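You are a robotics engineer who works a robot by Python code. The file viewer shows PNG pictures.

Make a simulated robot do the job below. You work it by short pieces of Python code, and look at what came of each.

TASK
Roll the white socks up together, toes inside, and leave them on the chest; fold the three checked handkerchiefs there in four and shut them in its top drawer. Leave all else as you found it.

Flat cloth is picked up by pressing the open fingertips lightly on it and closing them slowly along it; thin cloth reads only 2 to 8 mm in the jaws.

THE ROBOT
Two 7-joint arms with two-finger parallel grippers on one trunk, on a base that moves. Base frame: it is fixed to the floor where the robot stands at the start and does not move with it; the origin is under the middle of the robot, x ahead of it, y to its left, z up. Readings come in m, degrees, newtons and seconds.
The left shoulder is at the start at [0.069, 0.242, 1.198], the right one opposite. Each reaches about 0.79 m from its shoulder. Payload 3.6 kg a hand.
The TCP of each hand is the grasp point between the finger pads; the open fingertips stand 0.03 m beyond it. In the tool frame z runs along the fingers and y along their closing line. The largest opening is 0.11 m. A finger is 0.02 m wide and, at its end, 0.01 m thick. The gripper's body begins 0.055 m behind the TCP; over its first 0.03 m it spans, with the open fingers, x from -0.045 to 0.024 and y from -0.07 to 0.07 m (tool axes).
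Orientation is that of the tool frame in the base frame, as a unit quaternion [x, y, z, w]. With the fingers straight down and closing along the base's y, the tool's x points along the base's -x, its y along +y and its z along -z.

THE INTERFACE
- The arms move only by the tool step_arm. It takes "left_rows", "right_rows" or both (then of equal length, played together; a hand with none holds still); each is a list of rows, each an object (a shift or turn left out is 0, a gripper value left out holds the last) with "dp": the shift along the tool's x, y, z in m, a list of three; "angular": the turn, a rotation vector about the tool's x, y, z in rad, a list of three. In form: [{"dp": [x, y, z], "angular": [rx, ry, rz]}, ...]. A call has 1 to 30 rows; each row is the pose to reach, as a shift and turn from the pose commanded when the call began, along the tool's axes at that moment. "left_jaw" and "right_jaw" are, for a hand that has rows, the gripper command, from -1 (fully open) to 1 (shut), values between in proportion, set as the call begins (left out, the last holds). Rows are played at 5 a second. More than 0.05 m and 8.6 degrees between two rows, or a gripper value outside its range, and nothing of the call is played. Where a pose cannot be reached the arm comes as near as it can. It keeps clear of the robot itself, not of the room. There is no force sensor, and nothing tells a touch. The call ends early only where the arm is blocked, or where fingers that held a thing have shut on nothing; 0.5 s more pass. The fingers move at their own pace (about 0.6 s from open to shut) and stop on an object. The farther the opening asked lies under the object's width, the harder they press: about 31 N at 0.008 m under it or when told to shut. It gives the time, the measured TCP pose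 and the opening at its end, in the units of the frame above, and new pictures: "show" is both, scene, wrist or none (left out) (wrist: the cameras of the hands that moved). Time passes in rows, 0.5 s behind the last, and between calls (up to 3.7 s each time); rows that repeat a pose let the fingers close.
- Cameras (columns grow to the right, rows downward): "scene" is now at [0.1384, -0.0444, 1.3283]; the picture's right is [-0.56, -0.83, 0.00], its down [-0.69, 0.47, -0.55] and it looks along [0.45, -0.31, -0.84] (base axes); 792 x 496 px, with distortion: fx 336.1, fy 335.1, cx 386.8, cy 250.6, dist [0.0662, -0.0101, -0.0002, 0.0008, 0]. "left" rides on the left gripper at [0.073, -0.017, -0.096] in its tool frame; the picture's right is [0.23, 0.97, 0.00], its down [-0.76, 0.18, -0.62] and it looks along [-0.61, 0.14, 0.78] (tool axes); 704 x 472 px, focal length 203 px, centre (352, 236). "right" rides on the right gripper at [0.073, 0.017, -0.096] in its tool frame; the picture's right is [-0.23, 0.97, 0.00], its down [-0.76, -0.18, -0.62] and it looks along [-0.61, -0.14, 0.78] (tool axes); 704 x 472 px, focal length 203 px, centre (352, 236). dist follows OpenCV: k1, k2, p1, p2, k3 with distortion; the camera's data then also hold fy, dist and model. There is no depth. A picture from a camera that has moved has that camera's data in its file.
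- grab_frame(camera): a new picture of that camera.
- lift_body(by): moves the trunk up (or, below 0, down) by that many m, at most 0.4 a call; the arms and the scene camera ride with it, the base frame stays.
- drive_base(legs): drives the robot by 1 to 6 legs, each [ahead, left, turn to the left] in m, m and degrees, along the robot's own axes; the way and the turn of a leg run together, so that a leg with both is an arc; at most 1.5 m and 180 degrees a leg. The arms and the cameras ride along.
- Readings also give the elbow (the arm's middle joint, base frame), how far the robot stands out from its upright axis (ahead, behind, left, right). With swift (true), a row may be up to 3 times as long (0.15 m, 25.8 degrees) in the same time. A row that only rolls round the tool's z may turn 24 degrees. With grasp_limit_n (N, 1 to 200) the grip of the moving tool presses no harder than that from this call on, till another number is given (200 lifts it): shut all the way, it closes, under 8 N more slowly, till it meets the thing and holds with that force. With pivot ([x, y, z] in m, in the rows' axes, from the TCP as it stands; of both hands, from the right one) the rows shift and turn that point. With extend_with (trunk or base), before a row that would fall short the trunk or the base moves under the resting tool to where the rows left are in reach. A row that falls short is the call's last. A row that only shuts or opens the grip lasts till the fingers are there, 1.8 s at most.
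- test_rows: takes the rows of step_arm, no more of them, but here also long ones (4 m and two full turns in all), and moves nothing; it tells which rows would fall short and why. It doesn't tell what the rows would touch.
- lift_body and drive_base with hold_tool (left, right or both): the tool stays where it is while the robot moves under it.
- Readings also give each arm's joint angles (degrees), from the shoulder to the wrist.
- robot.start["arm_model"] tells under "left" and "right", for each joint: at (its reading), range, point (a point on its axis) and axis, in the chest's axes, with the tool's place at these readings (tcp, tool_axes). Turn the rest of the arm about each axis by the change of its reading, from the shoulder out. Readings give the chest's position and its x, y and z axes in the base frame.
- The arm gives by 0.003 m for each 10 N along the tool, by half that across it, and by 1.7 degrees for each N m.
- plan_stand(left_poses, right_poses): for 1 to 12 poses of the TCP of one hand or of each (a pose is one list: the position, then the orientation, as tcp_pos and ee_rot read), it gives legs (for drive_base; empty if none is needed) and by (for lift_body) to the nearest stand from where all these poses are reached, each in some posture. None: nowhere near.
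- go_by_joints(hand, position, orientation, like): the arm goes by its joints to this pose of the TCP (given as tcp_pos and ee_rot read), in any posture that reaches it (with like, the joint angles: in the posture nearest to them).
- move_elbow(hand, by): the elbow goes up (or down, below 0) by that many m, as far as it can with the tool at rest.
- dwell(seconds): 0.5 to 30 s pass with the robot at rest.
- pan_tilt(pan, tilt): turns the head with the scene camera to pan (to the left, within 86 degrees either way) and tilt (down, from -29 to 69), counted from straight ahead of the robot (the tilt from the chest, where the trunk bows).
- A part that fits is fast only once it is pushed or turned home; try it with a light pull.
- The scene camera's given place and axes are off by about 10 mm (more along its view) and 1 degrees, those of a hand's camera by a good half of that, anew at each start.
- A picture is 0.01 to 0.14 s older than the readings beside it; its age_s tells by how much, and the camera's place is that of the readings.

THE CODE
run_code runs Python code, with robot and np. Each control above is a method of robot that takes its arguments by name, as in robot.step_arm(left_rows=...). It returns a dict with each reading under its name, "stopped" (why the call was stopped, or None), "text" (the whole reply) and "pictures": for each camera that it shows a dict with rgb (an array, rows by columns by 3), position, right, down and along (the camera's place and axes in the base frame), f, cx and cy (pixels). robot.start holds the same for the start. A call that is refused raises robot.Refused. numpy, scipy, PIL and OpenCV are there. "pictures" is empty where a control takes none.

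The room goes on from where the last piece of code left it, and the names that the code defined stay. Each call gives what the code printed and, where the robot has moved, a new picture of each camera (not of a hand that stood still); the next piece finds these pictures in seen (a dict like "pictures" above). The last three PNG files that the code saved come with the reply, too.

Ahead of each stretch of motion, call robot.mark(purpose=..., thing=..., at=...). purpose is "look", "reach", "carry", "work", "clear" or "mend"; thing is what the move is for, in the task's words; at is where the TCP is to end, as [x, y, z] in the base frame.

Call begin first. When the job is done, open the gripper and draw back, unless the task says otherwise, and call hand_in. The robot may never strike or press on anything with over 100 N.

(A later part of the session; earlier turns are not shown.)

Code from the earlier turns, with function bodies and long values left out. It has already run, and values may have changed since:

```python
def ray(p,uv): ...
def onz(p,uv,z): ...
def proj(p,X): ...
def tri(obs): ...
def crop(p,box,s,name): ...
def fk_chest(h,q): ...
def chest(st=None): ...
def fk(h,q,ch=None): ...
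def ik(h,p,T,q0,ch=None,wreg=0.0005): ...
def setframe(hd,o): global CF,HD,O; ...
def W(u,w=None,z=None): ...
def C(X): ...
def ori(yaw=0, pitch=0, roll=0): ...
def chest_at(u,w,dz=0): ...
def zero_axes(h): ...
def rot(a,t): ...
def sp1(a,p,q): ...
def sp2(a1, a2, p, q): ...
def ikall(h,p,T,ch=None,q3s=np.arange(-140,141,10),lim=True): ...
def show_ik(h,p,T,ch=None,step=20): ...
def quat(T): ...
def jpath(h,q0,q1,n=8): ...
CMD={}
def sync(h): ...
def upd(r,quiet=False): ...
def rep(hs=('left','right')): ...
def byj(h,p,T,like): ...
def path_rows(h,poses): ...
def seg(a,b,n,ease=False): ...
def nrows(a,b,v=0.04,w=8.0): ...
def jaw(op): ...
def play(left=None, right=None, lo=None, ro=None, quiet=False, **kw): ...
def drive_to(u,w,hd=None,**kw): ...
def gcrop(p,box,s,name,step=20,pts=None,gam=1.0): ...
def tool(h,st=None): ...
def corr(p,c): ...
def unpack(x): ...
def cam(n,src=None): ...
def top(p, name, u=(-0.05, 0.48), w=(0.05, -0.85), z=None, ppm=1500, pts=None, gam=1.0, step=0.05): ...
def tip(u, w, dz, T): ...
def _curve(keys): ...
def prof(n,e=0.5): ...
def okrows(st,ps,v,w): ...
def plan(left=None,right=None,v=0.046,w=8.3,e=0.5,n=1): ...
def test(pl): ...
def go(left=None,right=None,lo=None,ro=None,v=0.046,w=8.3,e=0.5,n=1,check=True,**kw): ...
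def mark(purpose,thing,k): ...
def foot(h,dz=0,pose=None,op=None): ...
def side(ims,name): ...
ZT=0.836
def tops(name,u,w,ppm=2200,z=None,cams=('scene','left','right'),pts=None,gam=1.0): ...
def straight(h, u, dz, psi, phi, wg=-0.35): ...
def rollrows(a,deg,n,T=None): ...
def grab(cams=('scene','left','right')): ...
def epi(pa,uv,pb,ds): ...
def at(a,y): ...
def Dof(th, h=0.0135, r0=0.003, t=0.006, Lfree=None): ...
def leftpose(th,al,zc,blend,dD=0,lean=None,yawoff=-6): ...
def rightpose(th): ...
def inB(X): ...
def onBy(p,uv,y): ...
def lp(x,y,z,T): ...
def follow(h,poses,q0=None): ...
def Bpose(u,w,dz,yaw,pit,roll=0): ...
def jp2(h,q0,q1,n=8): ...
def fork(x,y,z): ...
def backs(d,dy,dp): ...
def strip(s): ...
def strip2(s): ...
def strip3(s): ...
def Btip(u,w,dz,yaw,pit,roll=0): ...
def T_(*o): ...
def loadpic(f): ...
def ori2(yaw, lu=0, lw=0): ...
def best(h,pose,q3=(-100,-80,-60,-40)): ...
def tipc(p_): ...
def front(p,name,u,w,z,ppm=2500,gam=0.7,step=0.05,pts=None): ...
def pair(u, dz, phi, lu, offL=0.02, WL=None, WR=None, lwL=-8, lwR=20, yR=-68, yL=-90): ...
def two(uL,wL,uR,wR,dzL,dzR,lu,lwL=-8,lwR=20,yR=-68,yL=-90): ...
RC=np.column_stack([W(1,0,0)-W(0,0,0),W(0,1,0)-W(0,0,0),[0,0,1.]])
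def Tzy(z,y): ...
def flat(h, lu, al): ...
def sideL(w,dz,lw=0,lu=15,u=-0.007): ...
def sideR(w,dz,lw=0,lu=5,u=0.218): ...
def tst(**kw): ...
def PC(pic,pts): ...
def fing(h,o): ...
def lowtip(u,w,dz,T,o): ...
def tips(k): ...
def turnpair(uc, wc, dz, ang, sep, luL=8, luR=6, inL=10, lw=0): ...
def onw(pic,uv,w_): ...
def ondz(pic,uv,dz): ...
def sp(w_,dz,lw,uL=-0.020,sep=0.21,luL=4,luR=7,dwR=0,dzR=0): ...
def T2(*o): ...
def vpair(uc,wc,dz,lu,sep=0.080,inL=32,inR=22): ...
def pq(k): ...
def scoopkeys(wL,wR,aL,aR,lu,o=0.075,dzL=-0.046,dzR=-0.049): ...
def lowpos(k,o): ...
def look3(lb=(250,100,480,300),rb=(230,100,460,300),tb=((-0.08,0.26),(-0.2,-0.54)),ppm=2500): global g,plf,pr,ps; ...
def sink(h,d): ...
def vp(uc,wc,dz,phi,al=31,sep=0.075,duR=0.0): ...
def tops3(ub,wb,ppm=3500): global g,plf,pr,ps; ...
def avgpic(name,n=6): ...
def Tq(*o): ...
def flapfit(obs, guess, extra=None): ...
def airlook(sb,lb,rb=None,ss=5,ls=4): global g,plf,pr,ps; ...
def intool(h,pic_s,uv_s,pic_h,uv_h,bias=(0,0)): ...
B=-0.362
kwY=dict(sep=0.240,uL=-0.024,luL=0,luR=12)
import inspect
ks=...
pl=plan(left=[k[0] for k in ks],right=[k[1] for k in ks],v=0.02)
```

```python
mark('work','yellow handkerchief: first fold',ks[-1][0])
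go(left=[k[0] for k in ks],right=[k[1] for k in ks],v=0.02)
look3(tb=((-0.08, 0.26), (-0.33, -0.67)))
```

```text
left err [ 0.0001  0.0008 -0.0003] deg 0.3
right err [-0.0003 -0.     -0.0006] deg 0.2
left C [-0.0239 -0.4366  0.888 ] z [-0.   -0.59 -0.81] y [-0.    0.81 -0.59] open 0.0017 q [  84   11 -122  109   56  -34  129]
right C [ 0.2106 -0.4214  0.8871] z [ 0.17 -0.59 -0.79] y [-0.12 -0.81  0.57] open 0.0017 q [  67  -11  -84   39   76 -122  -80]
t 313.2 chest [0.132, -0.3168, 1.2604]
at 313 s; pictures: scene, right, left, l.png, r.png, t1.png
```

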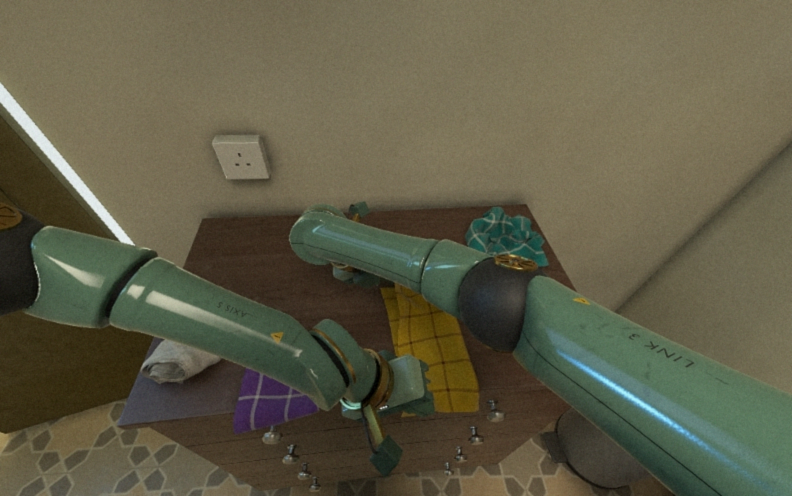

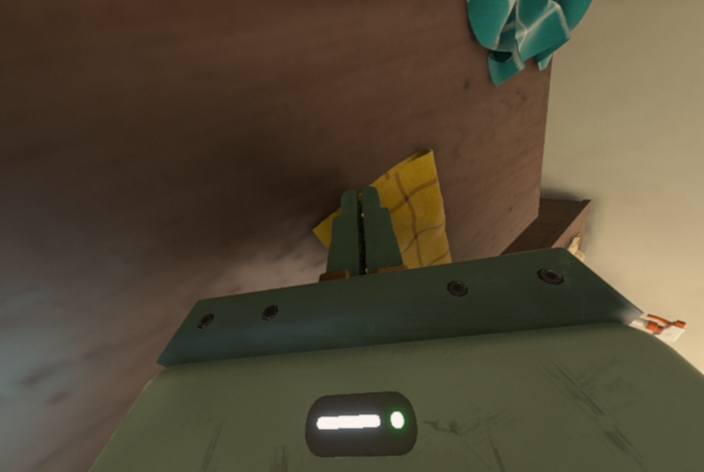

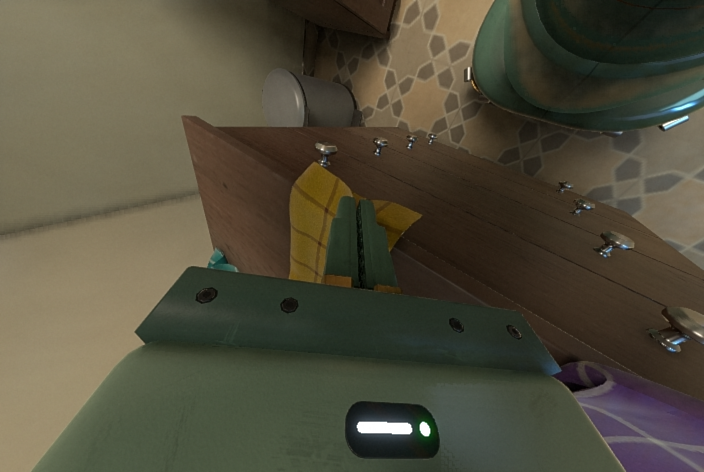

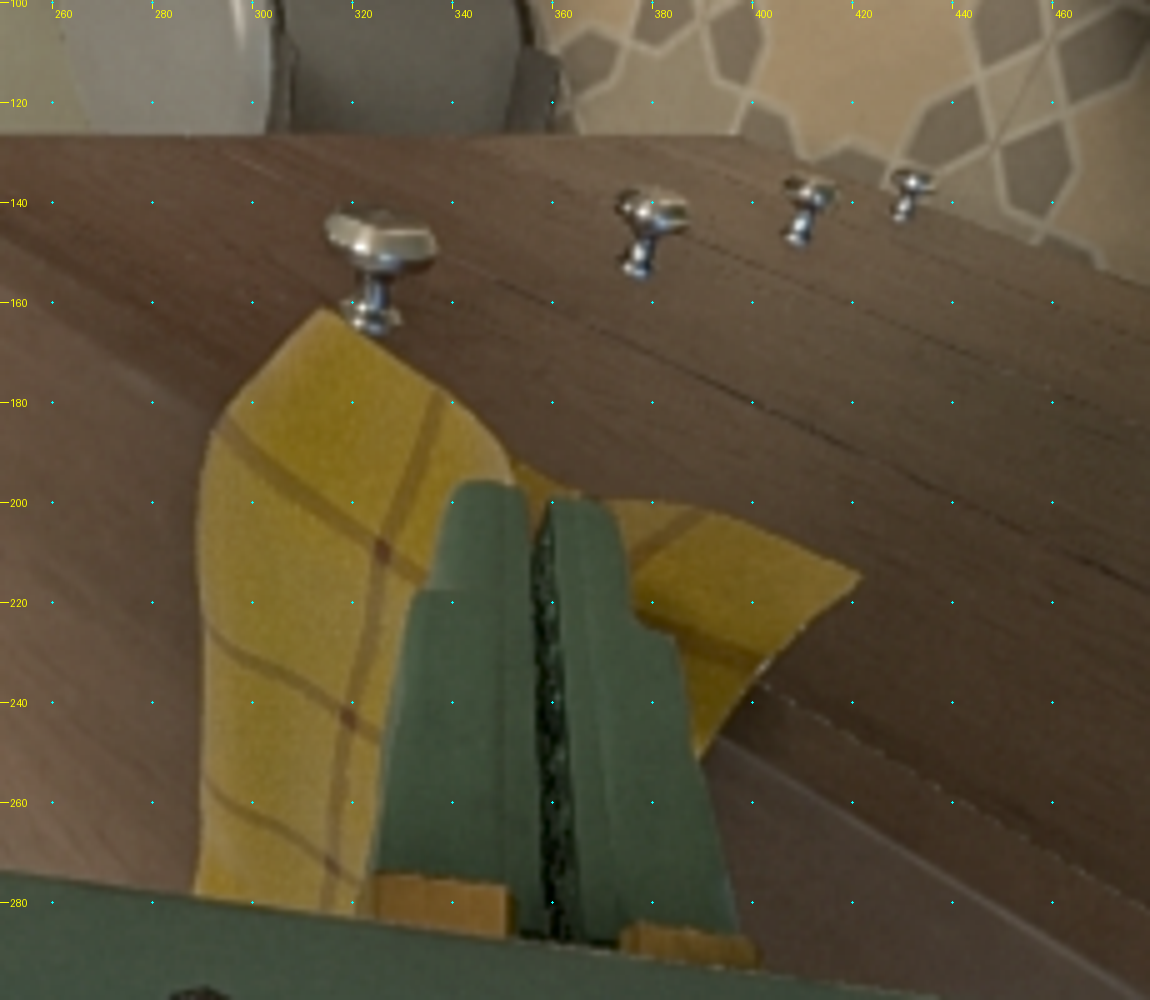

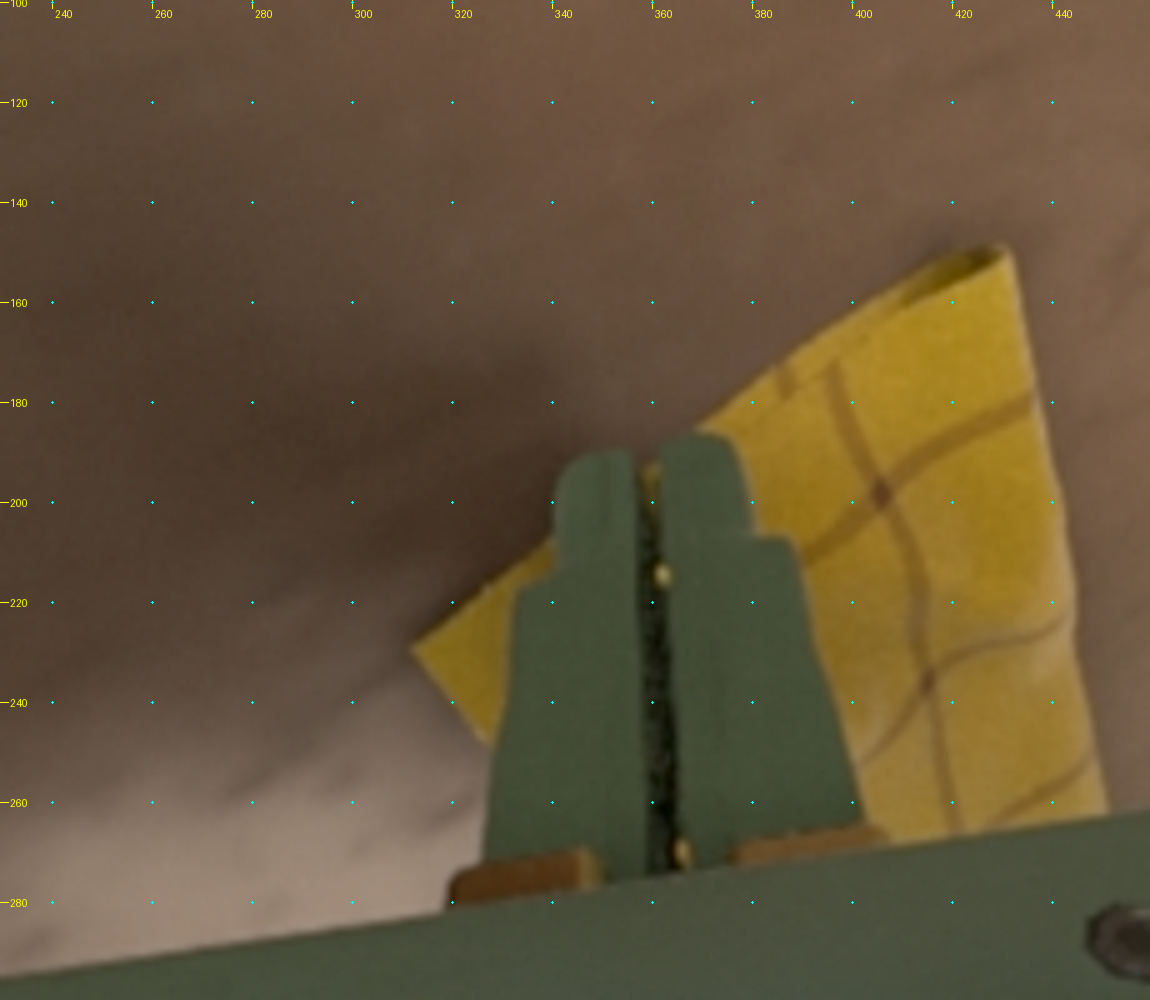

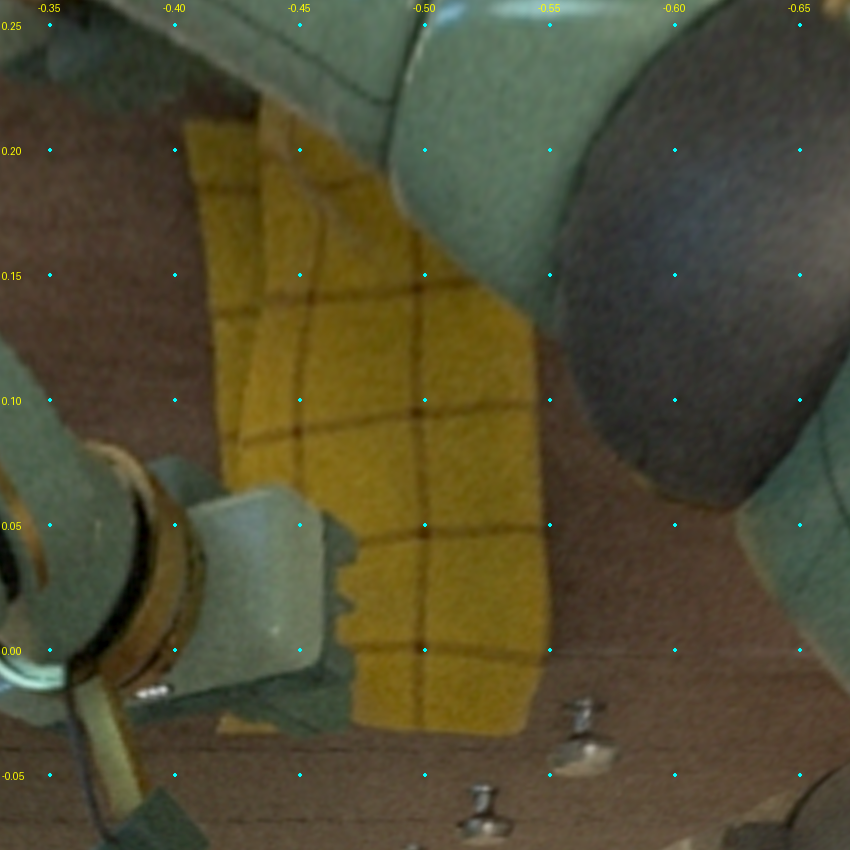

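```python
k1=sp(-0.453,0.023,-36,dwR=0.024,**kwY)
k2=sp(-0.425,0.027,-36,dwR=0.024,**kwY)
k3=sp(-0.40,0.07,-30,dwR=0.0,**kwY)
print(tst(left=[k1[0],k2[0],k3[0]],right=[k1[1],k2[1],k3[1]],v=0.02))
```

```text
every row is in reach
at 313 s; pictures: scene
```

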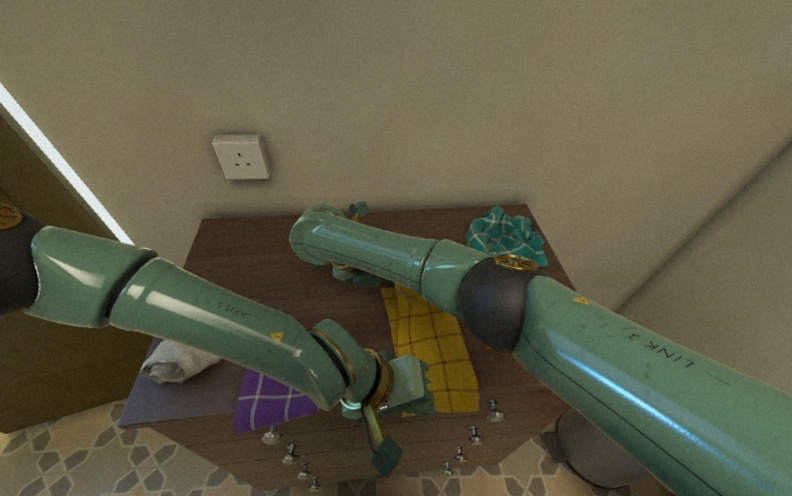

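```python
go(left=[k1[0]],right=[k1[1]],v=0.012)
mark('clear','yellow handkerchief',k3[0])
go(left=[k1[0],k1[0]],right=[k1[1],k1[1]],lo=0.018,ro=0.018,v=0.012,e=0)
go(left=[k2[0],k3[0]],right=[k2[1],k3[1]],v=0.02)
look3(tb=((-0.08, 0.26), (-0.33, -0.67)))
```

```text
left err [ 0.0007  0.001  -0.0003] deg 0.3
right err [-0.0006  0.0007 -0.    ] deg 0.2
left C [-0.0233 -0.4344  0.883 ] z [-0.   -0.59 -0.81] y [-0.    0.81 -0.59] open 0.0017 q [  84   12 -122  108   56  -34  129]
right C [ 0.2104 -0.4107  0.8827] z [ 0.17 -0.59 -0.79] y [-0.12 -0.81  0.57] open 0.0017 q [  68  -14  -85   33   75 -119  -83]
t 313.9 chest [0.132, -0.3167, 1.2604]
left err [ 0.      0.0008 -0.001 ] deg 0.3
right err [-0.      0.0005  0.0003] deg 0.2
left C [-0.024  -0.4345  0.8823] z [-0.   -0.59 -0.81] y [-0.    0.81 -0.59] open 0.0176 q [  83   12 -122  108   55  -33  128]
right C [ 0.2109 -0.4109  0.883 ] z [ 0.17 -0.59 -0.79] y [-0.12 -0.81  0.58] open 0.0176 q [  68  -15  -85   32   74 -118  -84]
t 314.5 chest [0.132, -0.317, 1.2604]
Traceback (most recent call last):
  File "code204", line 4, in <module>
    go(left=[k2[0],k3[0]],right=[k2[1],k3[1]],v=0.02)
    ~~^^^^^^^^^^^^^^^^^^^^^^^^^^^^^^^^^^^^^^^^^^^^^^^
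  File "code19", line 6, in go
    if not t.startswith('every row is in reach'): raise RuntimeError('TEST: '+t)
                                                  ^^^^^^^^^^^^^^^^^^^^^^^^^^^^^^
RuntimeError: TEST: right hand would fall short: row 2 (row 2: joint 2 at its end (1 is at the shoulder); short by 0.005 m and 0.0 degrees; another posture of the arm reaches the last pose; with extend_with the robot looks for a place from which the rows are in reach)
at 314 s; pictures: scene, right, left
```

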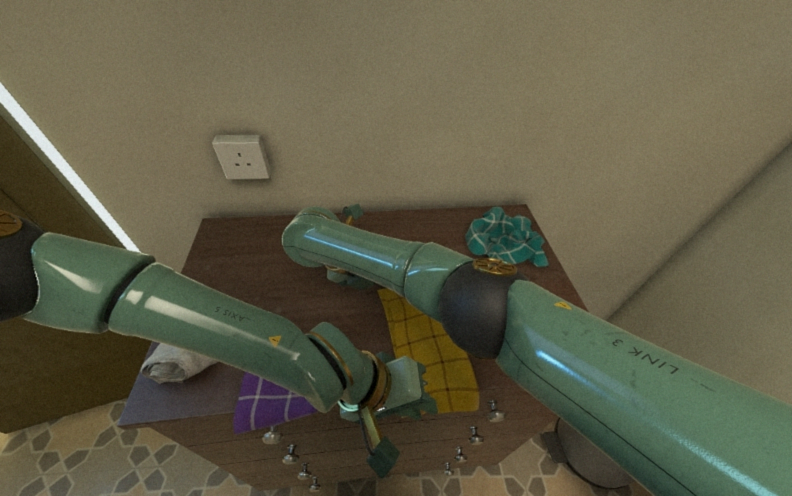

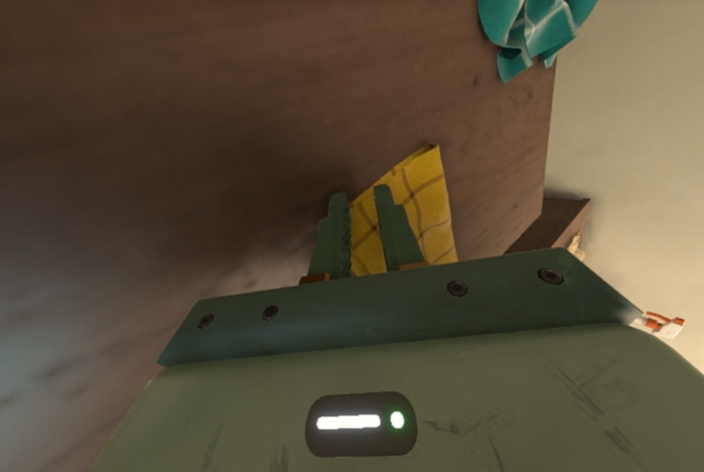

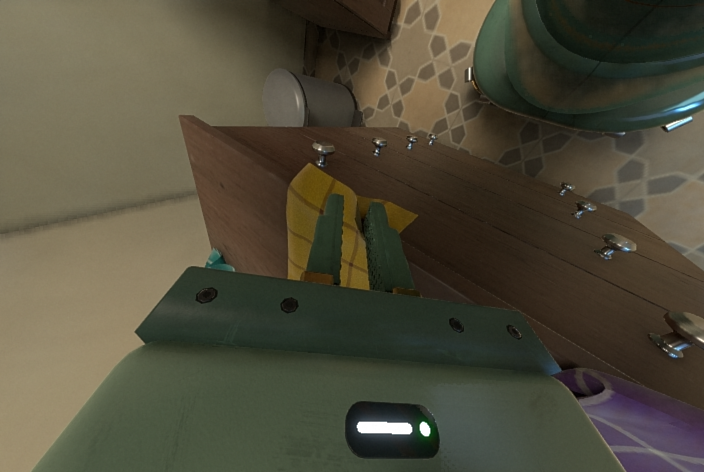

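```python
k2R=sp(-0.427,0.026,-27,dwR=0.024,**kwY)[1]
k3R=sp(-0.42,0.07,-18,dwR=0.024,**kwY)[1]
t=tst(left=[k2[0],k3[0]],right=[k2R,k3R],v=0.02); print(t)
if t is None or str(t).startswith('every'):
    pass
```

```text
every row is in reach
at 314 s; pictures: scene
```

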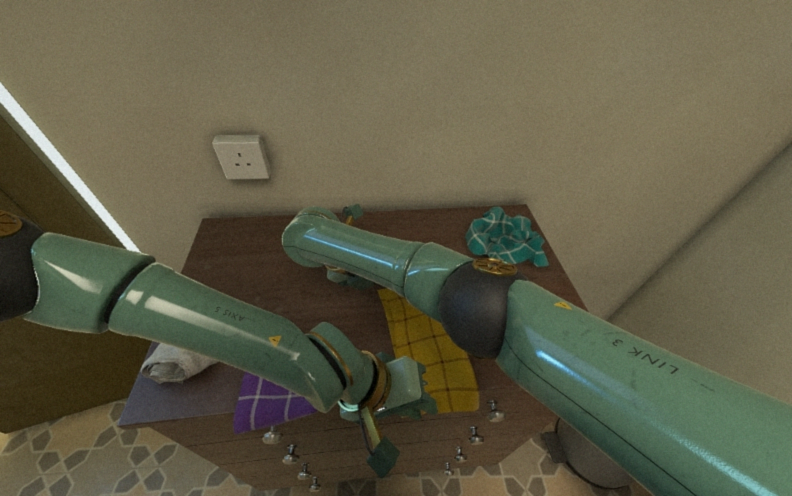

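```python
go(left=[k2[0],k3[0]],right=[k2R,k3R],v=0.02)
look3(tb=((-0.08, 0.26), (-0.33, -0.67)))
```

```text
left err [-0.      0.0013 -0.0011] deg 0.3
right err [-0.0005  0.0001 -0.0004] deg 0.3
left C [-0.024  -0.3837  0.9309] z [ 0.   -0.5  -0.86] y [-0.    0.86 -0.5 ] open 0.0176 q [  96   17 -125  120   64  -38  130]
right C [ 0.2096 -0.3866  0.9335] z [ 0.19 -0.31 -0.93] y [-0.06 -0.95  0.3 ] open 0.0176 q [  69   -1  -76   61   84 -122  -78]
t 316.2 chest [0.1323, -0.3166, 1.2603]
at 316 s; pictures: scene, right, left, l.png, r.png, t1.png
```

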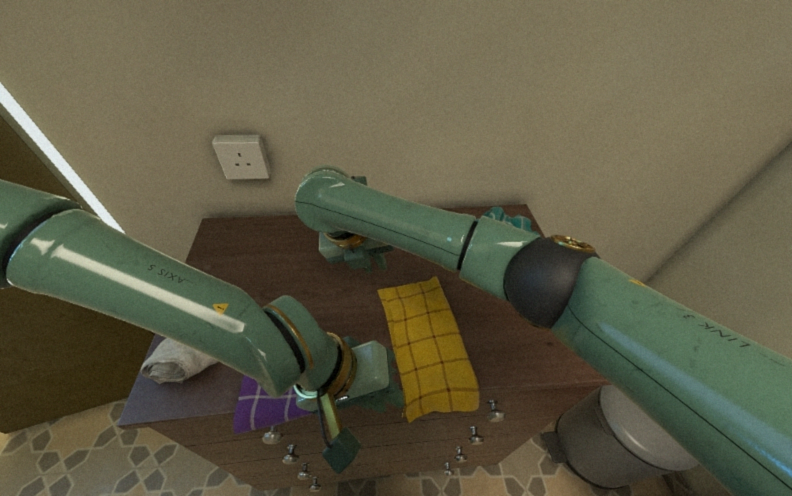

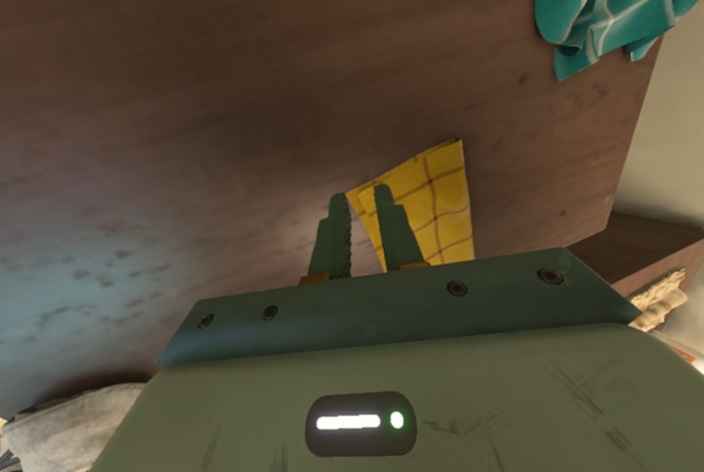

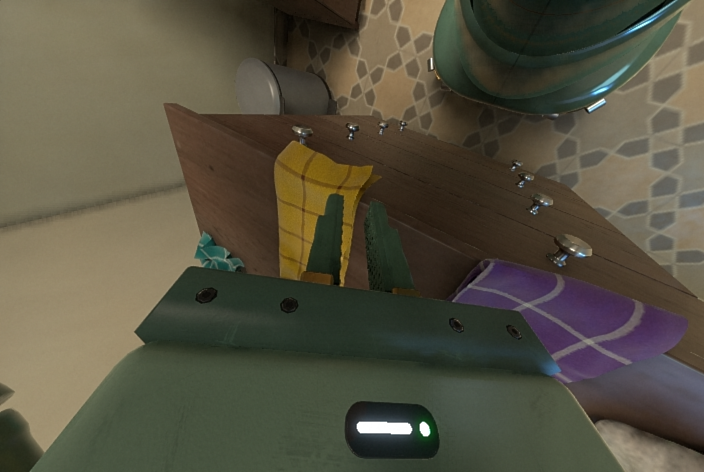

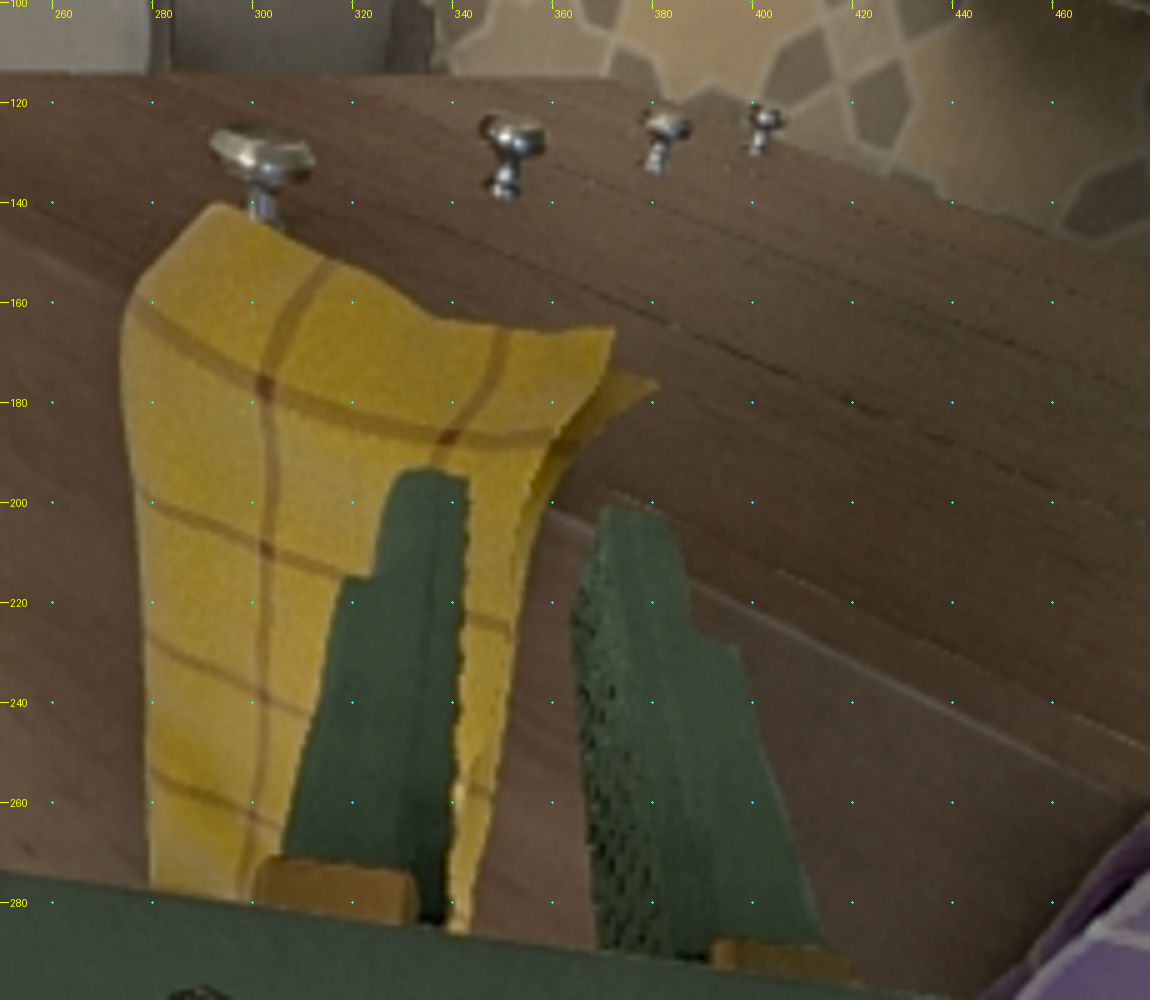

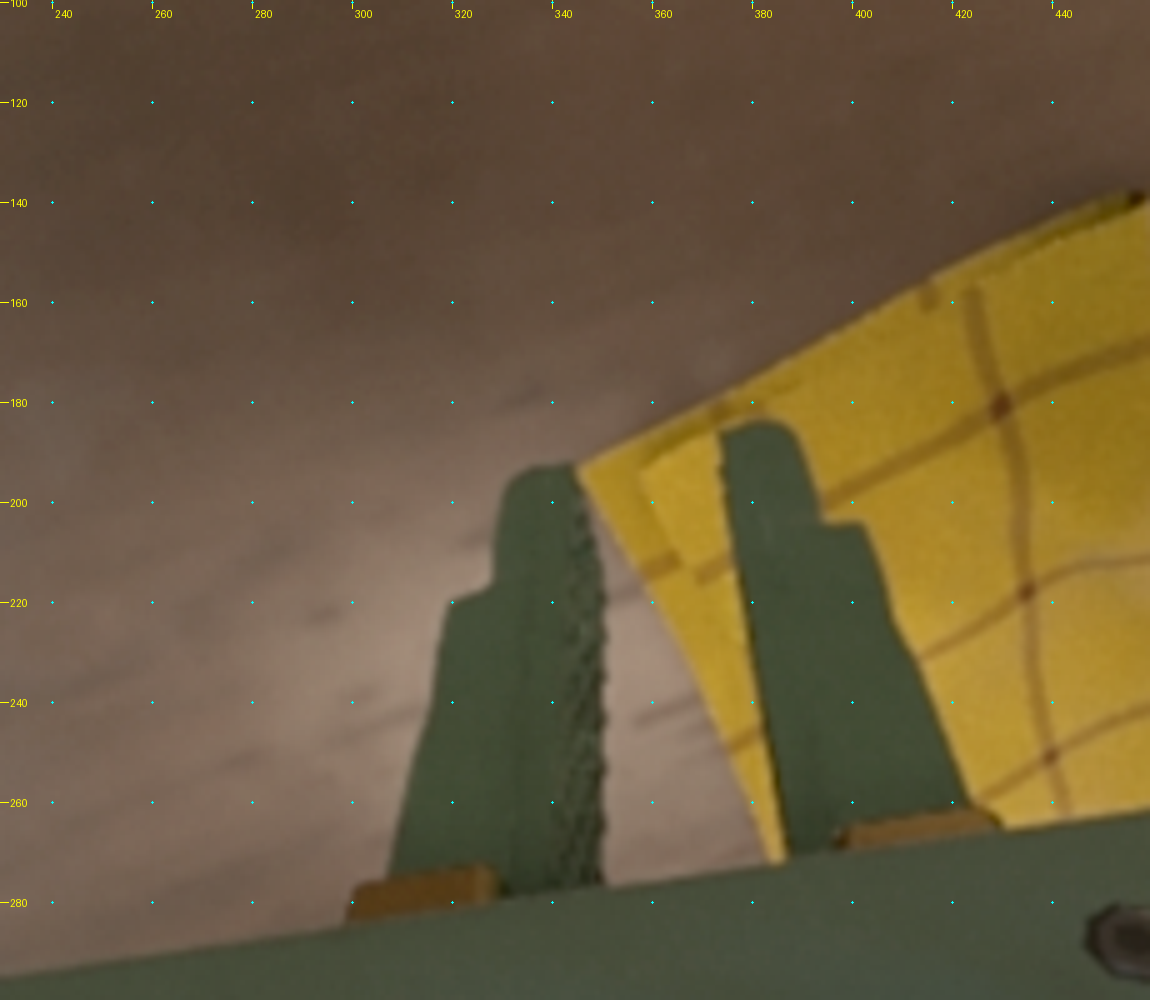

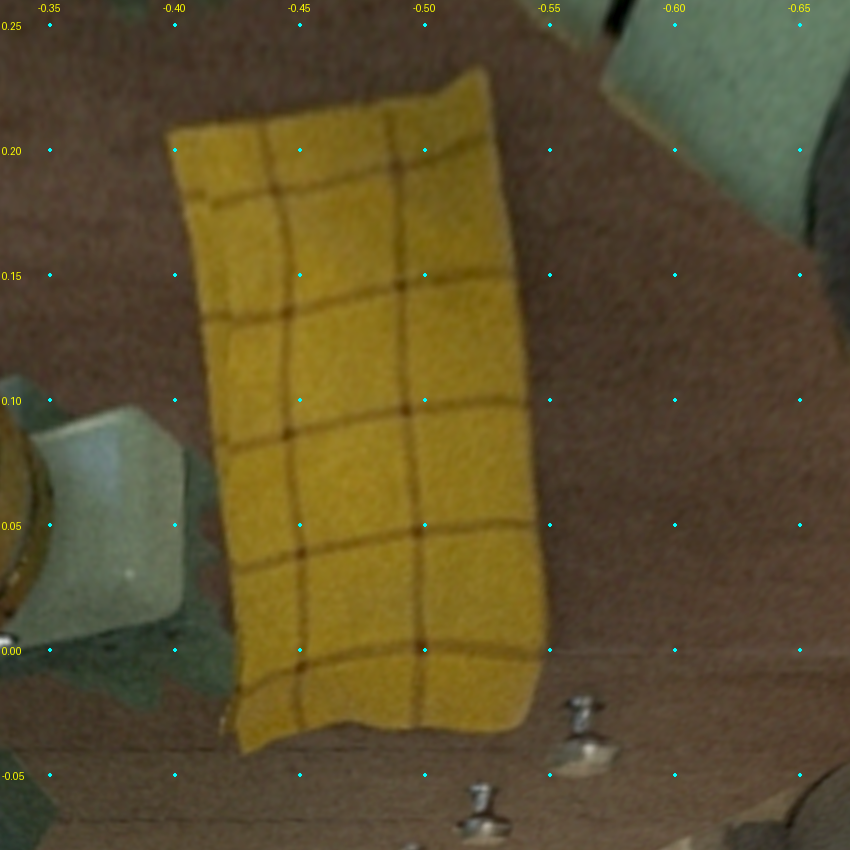

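```python
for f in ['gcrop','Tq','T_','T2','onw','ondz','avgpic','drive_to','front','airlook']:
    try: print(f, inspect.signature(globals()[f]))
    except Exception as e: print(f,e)
ps=avgpic('scene',6); plf=avgpic('left',6)
gcrop(ps,'s.png',(390,370,500,440),9)
gcrop(plf,'l.png',(260,120,400,220),8)
```

```text
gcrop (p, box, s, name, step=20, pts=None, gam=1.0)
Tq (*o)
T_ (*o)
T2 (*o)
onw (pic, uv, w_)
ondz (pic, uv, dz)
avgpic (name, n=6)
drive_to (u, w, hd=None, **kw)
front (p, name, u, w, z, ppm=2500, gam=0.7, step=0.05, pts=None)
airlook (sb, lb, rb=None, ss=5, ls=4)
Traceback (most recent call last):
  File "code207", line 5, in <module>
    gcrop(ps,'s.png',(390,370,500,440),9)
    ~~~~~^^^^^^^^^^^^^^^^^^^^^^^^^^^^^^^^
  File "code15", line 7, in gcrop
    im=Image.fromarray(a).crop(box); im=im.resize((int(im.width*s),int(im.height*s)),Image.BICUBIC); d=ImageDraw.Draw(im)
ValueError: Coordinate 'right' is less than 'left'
at 316 s; pictures: none, as the robot has not moved
```

```python
gcrop(ps,(390,370,500,440),9,'s.png',step=10)
gcrop(plf,(260,120,400,220),8,'l.png',step=10)
```

```text
at 316 s; pictures: s.png, l.png
```

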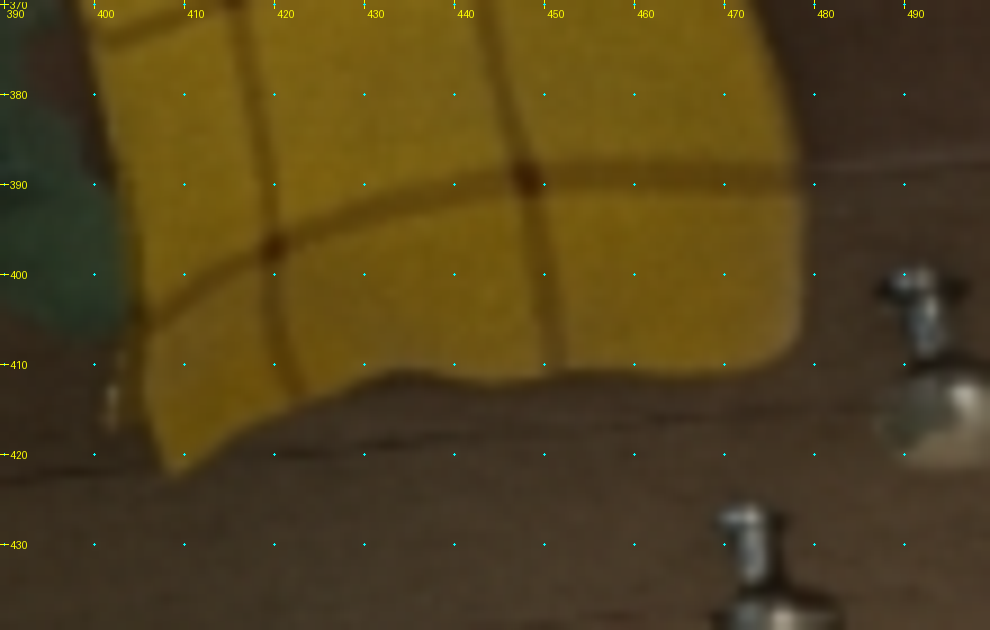

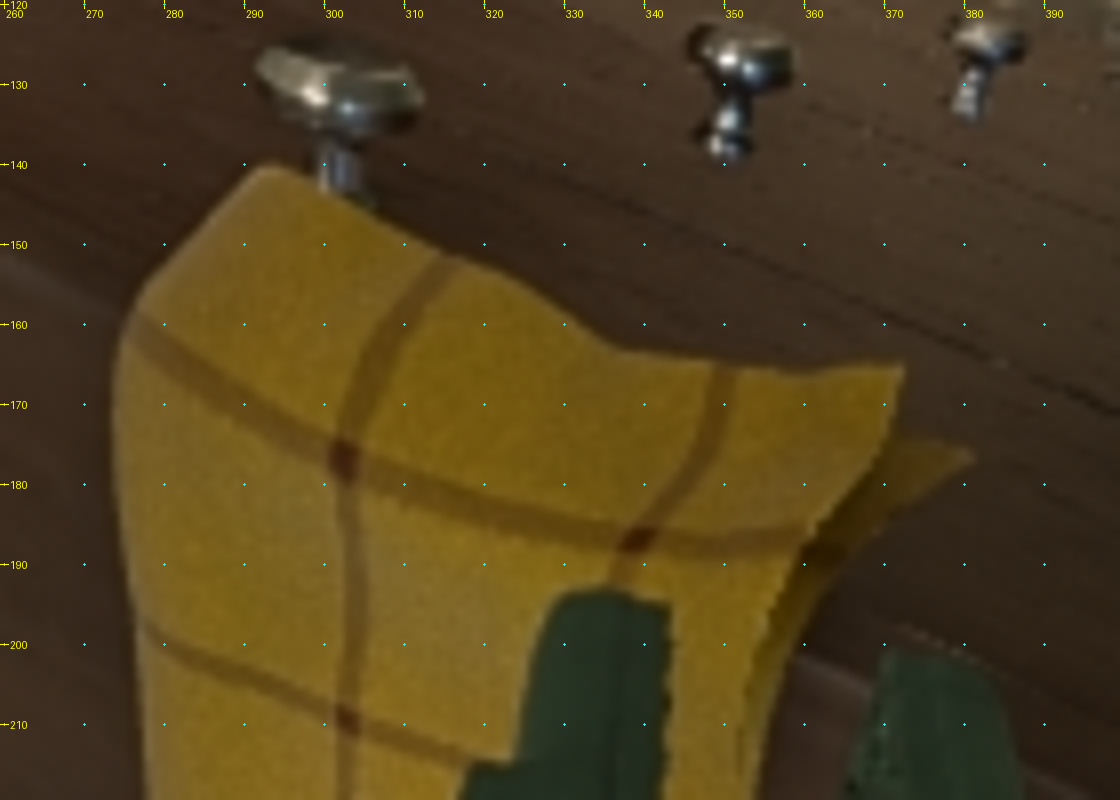

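```python
prs={'topcorner':((409,422.5),(372.5,165)),'botcorner':((402,417.5),(381,176.5)),'s1edge':((422.5,415),(350,165)),'mid':((434,410.5),(336.5,163)),
's2edge':((451,411),(315.5,151.5)),'foldcorner':((477,408.5),(292,140.5)),'x1':((420,397),(339,187)),'x2':((448,389.5),(302.5,177)),'foldstripe':((478.5,389.5),(276,159))}
for n,(a,b) in prs.items():
    print(n, Tq(ps,a,plf,b))
for uv in [(378,290),(437,276),(420,281)]:
    print(uv, ondz(ps,uv,0.003))
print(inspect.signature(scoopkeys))
kk=scoopkeys(-0.449,-0.52,38,35,75)
print(type(kk), len(kk))
for x in kk:
    print(type(x), len(x))
```

```text
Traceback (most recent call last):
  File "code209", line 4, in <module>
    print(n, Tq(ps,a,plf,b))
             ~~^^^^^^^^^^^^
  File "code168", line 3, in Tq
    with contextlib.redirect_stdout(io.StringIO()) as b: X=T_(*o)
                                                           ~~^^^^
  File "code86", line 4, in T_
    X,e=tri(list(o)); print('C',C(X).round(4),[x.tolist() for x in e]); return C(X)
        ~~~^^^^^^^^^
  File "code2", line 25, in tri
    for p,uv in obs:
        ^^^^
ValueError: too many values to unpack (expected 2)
at 316 s; pictures: none, as the robot has not moved
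```

```python
for n,(a,b) in prs.items():
    print(n, Tq((ps,a),(plf,b)))
for uv in [(378,290),(437,276),(420,281)]:
    print(uv, ondz(ps,uv,0.003))
kk=scoopkeys(-0.449,-0.52,38,35,75)
print(type(kk), len(kk))
for x in kk:
    print(type(x), len(x))
    for k in x:
        try: print('   ',np.round(tips(k),3), np.round(lowpos(k,0.075),3))
        except Exception as e: print(e)
```

```text
topcorner (array([-0.032, -0.429, -0.021]), array([3.2, 4.5]))
botcorner (array([-0.022, -0.419, -0.027]), array([3.4, 4.6]))
s1edge (array([-0.025, -0.451, -0.012]), array([3.3, 4.5]))
mid (array([-0.018, -0.471, -0.019]), array([3.2, 4.2]))
s2edge (array([-0.023, -0.498, -0.013]), array([3.2, 4.2]))
foldcorner (array([-0.019, -0.544, -0.024]), array([3.3, 4. ]))
x1 (array([-0.006, -0.448,  0.009]), array([2.7, 3.8]))
x2 (array([ 0.001, -0.494,  0.012]), array([2.8, 3.8]))
foldstripe (array([ 0.002, -0.547, -0.   ]), array([3. , 3.7]))
(378, 290) [ 0.2034 -0.3989  0.003 ]
(437, 276) [ 0.2296 -0.5246  0.003 ]
(420, 281) [ 0.2193 -0.487   0.003 ]
<class 'tuple'> 2
<class 'list'> 3
    [-0.034 -0.432 -0.01 ] [-0.042 -0.426 -0.046]
    [ 0.009 -0.455 -0.01 ] [ 0.001 -0.449 -0.046]
    [-0.003 -0.455  0.036] [-0.011 -0.449  0.   ]
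<class 'list'> 3
    [-0.034 -0.546 -0.013] [-0.042 -0.552 -0.049]
    [ 0.012 -0.514 -0.013] [ 0.004 -0.52  -0.049]
    [-0.    -0.514  0.036] [-0.008 -0.52   0.   ]
at 316 s; pictures: none, as the robot has not moved
```

```python
def axes(T):
    M=T if isinstance(T,np.ndarray) else T.as_matrix()
    Mc=RC.T@M if isinstance(RC,np.ndarray) else RC.inv().as_matrix()@M
    return 'x',np.round(Mc[:,0],2),'y',np.round(Mc[:,1],2),'z',np.round(Mc[:,2],2)
print(type(RC), type(CMD['left'][1]))
for n,T in [('L now',CMD['left'][1]),('L a',ori2(-100,15,-25)),('L 50',flat('left',50,38)),('L 75',flat('left',75,38)),('R now',CMD['right'][1]),('R a',ori2(100,15,25)),('R 50',flat('right',50,35)),('R 75',flat('right',75,35))]:
    print(n,*axes(T))
k=vp(-0.072,-0.385,0.10,-30)
for x in k: print(tips(x),*axes(x[1]))
k=vp(0.14,-0.385,0.275,-30)
for x in k: print(tips(x),*axes(x[1]))
k=vp(0.0,-0.385,0.0,-75)
for x in k: print(tips(x),*axes(x[1]))
```

```text
<class 'numpy.ndarray'> <class 'numpy.ndarray'>
L now x [-1. -0.  0.] y [-0.    0.87 -0.5 ] z [-0.   -0.5  -0.87]
L a x [ 0.28  0.89 -0.36] y [ 0.93 -0.16  0.33] z [ 0.23 -0.42 -0.88]
L 50 x [0.62 0.79 0.  ] y [ 0.51 -0.4   0.77] z [ 0.6  -0.47 -0.64]
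L 75 x [0.62 0.79 0.  ] y [ 0.2  -0.16  0.97] z [ 0.76 -0.59 -0.26]
R now x [ 0.98 -0.    0.21] y [-0.06 -0.95  0.3 ] z [ 0.2  -0.31 -0.93]
R a x [ 0.28 -0.89 -0.36] y [-0.93 -0.16 -0.33] z [ 0.23  0.42 -0.88]
R 50 x [ 0.57 -0.82  0.  ] y [-0.53 -0.37 -0.77] z [ 0.63  0.44 -0.64]
R 75 x [ 0.57 -0.82  0.  ] y [-0.21 -0.15 -0.97] z [ 0.79  0.55 -0.26]
[-0.072  -0.3475  0.1   ] x [-0.26  0.86 -0.45] y [ 0.87  0.   -0.5 ] z [-0.43 -0.52 -0.74]
[-0.072  -0.4225  0.1   ] x [-0.26 -0.86 -0.45] y [-0.87 -0.    0.5 ] z [-0.43  0.52 -0.74]
[ 0.14   -0.3475  0.275 ] x [-0.26  0.86 -0.45] y [ 0.87  0.   -0.5 ] z [-0.43 -0.52 -0.74]
[ 0.14   -0.4225  0.275 ] x [-0.26 -0.86 -0.45] y [-0.87 -0.    0.5 ] z [-0.43  0.52 -0.74]
[-0.     -0.3475  0.    ] x [-0.5   0.86 -0.13] y [ 0.26 -0.   -0.97] z [-0.83 -0.52 -0.22]
[ 0.     -0.4225  0.    ] x [-0.5  -0.86 -0.13] y [-0.26 -0.    0.97] z [-0.83  0.52 -0.22]
at 316 s; pictures: none, as the robot has not moved
```

```python
wL,wR=-0.448,-0.520
TL=flat('left',75,38); TR=flat('right',75,35)
aL=[tip(-0.03,-0.405,0.07,ori2(-55,8,-28)), tip(-0.03,wL+0.035,0.06,ori2(-100,15,-25)), tip(-0.052,wL+0.028,0.025,flat('left',50,38)), lowtip(-0.052,wL+0.031,-0.046,TL,0.075)]
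aR=[tip(0.09,-0.51,0.10,ori2(140,15,5)), tip(-0.022,wR-0.04,0.065,ori2(100,15,25)), tip(-0.052,wR-0.03,0.025,flat('right',50,35)), lowtip(-0.052,wR-0.037,-0.049,TR,0.075)]
pl=plan(left=aL,right=aR); print({k:len(v) for k,v in pl.items()}); print(test(pl))
sL=[lowtip(0.006,wL,-0.042,TL,0.075), lowtip(-0.014,wL,-0.002,TL,0.075)]
sR=[lowtip(0.006,wR,-0.045,TR,0.075), lowtip(-0.014,wR,-0.002,TR,0.075)]
wc=-0.385
rest=[vp(0.03,-0.47,0.12,40), vp(0.13,-0.42,0.275,0), vp(0.14,wc,0.262,-5), vp(0.03,wc,0.17,-20), vp(-0.072,wc,0.10,-30), vp(0.022,wc,0.067,-32), vp(0.075,wc,0.032,-36), vp(0.102,wc,0.036,-36)]
pl=plan(left=aL+sL+[k[0] for k in rest],right=aR+sR+[k[1] for k in rest],v=0.2,w=40,e=0); print({k:len(v) for k,v in pl.items()}); print(test(pl))
```

```text
{'left': 26, 'right': 26}
left hand would fall short: row 18, 19, 20, 21, 22, 23, 24, 25, 26 (row 18: the arm would meet the robot's body; short by 0.012 m and 8.0 degrees; another posture of the arm reaches the last pose; with extend_with the robot looks for a place from which the rows are in reach)
{'left': 11, 'right': 11}
left hand would fall short: row 4, 5, 6, 7, 8 (row 4: the arm would meet the robot's body; short by 0.023 m and 20.0 degrees; another posture of the arm reaches the last pose; with extend_with the robot looks for a place from which the rows are in reach)
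at 316 s; pictures: scene
```

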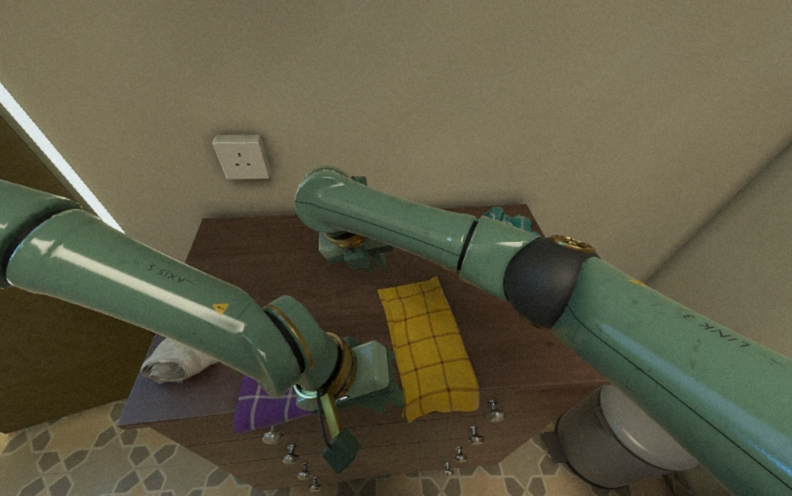

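```python
d,dt=drive_to(-0.329,-0.490)
print(d,dt)
mark('reach','yellow handkerchief: near corners',aL[-1])
r=robot.drive_base(legs=[[d[0],d[1],0]]); upd(r); sync('left'); sync('right'); print(r['stopped']); rep()
print([l for l in r['text'].split('\n') if 'base' in l.lower()][:3])
aL=[tip(-0.03,-0.46,0.075,ori2(-55,8,-28)), tip(-0.03,wL+0.035,0.06,ori2(-100,15,-25)), tip(-0.052,wL+0.028,0.025,flat('left',50,38)), lowtip(-0.052,wL+0.031,-0.046,TL,0.075)]
aR=[tip(0.09,-0.55,0.09,ori2(140,15,5)), tip(-0.022,wR-0.04,0.065,ori2(100,15,25)), tip(-0.052,wR-0.03,0.025,flat('right',50,35)), lowtip(-0.052,wR-0.037,-0.049,TR,0.075)]
pl=plan(left=aL,right=aR); print({k:len(v) for k,v in pl.items()}); print(test(pl))
pl=plan(left=aL+sL+[k[0] for k in rest],right=aR+sR+[k[1] for k in rest],v=0.12,w=22,e=0); print({k:len(v) for k,v in pl.items()}); print(test(pl))
```

```text
[ 0.003  -0.1347  0.    ] 0.006295159802767888
left C [-0.0205 -0.5196  0.9317] z [ 0.   -0.5  -0.86] y [-0.    0.86 -0.5 ] open 0.0176 q [  96   17 -125  120   64  -38  130]
right C [ 0.2132 -0.5219  0.9337] z [ 0.2  -0.31 -0.93] y [-0.06 -0.95  0.31] open 0.0176 q [  69   -2  -76   60   84 -122  -78]
t 318.1 chest [0.1006, -0.4483, 1.26]
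None
left C [-0.0205 -0.5196  0.9317] z [ 0.   -0.5  -0.86] y [-0.    0.86 -0.5 ] open 0.0176 q [  96   17 -125  120   64  -38  130]
right C [ 0.2132 -0.5219  0.9337] z [ 0.2  -0.31 -0.93] y [-0.06 -0.95  0.31] open 0.0176 q [  69   -2  -76   60   84 -122  -78]
t 318.1 chest [0.1006, -0.4483, 1.26]
[]
{'left': 26, 'right': 26}
every row is in reach
{'left': 18, 'right': 18}
every row is in reach
at 318 s; pictures: scene, right, left
```

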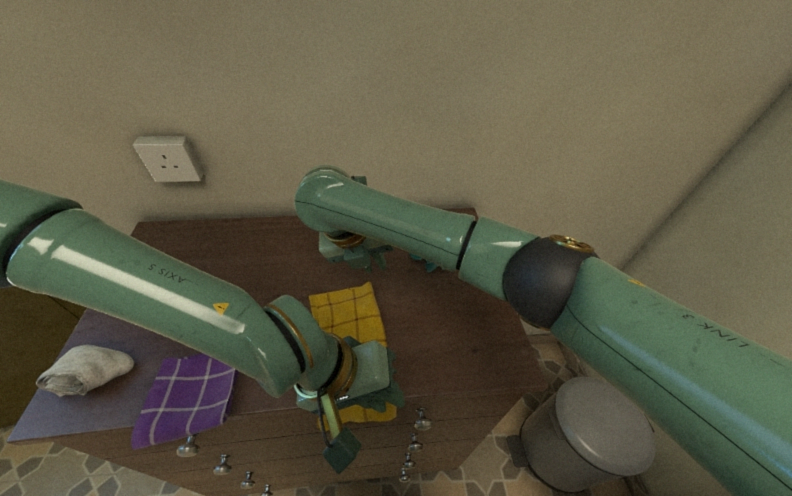

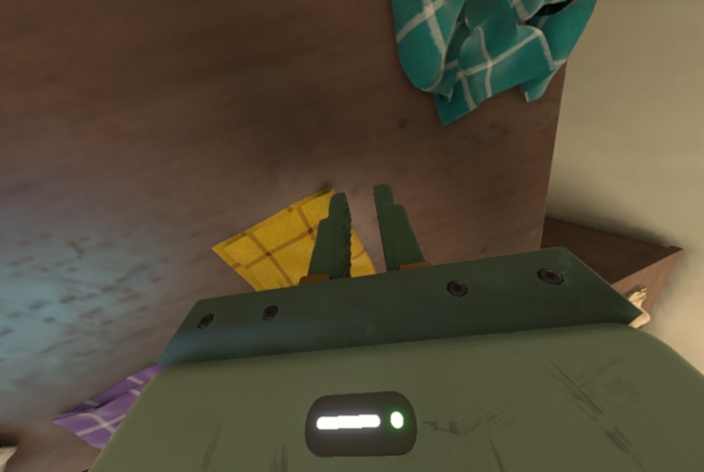

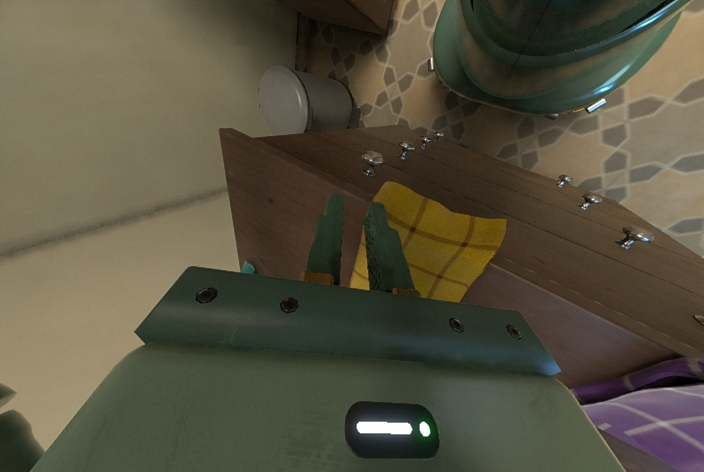

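```python
plf0=plf
ps=avgpic('scene',4); plf=avgpic('left',4)
gcrop(plf,(350,150,530,290),6,'l.png',step=10)
top(ps,'t1.png',(-0.1,0.46),(0.05,-0.85),ZT,1400)
```

```text
at 318 s; pictures: l.png, t1.png
```

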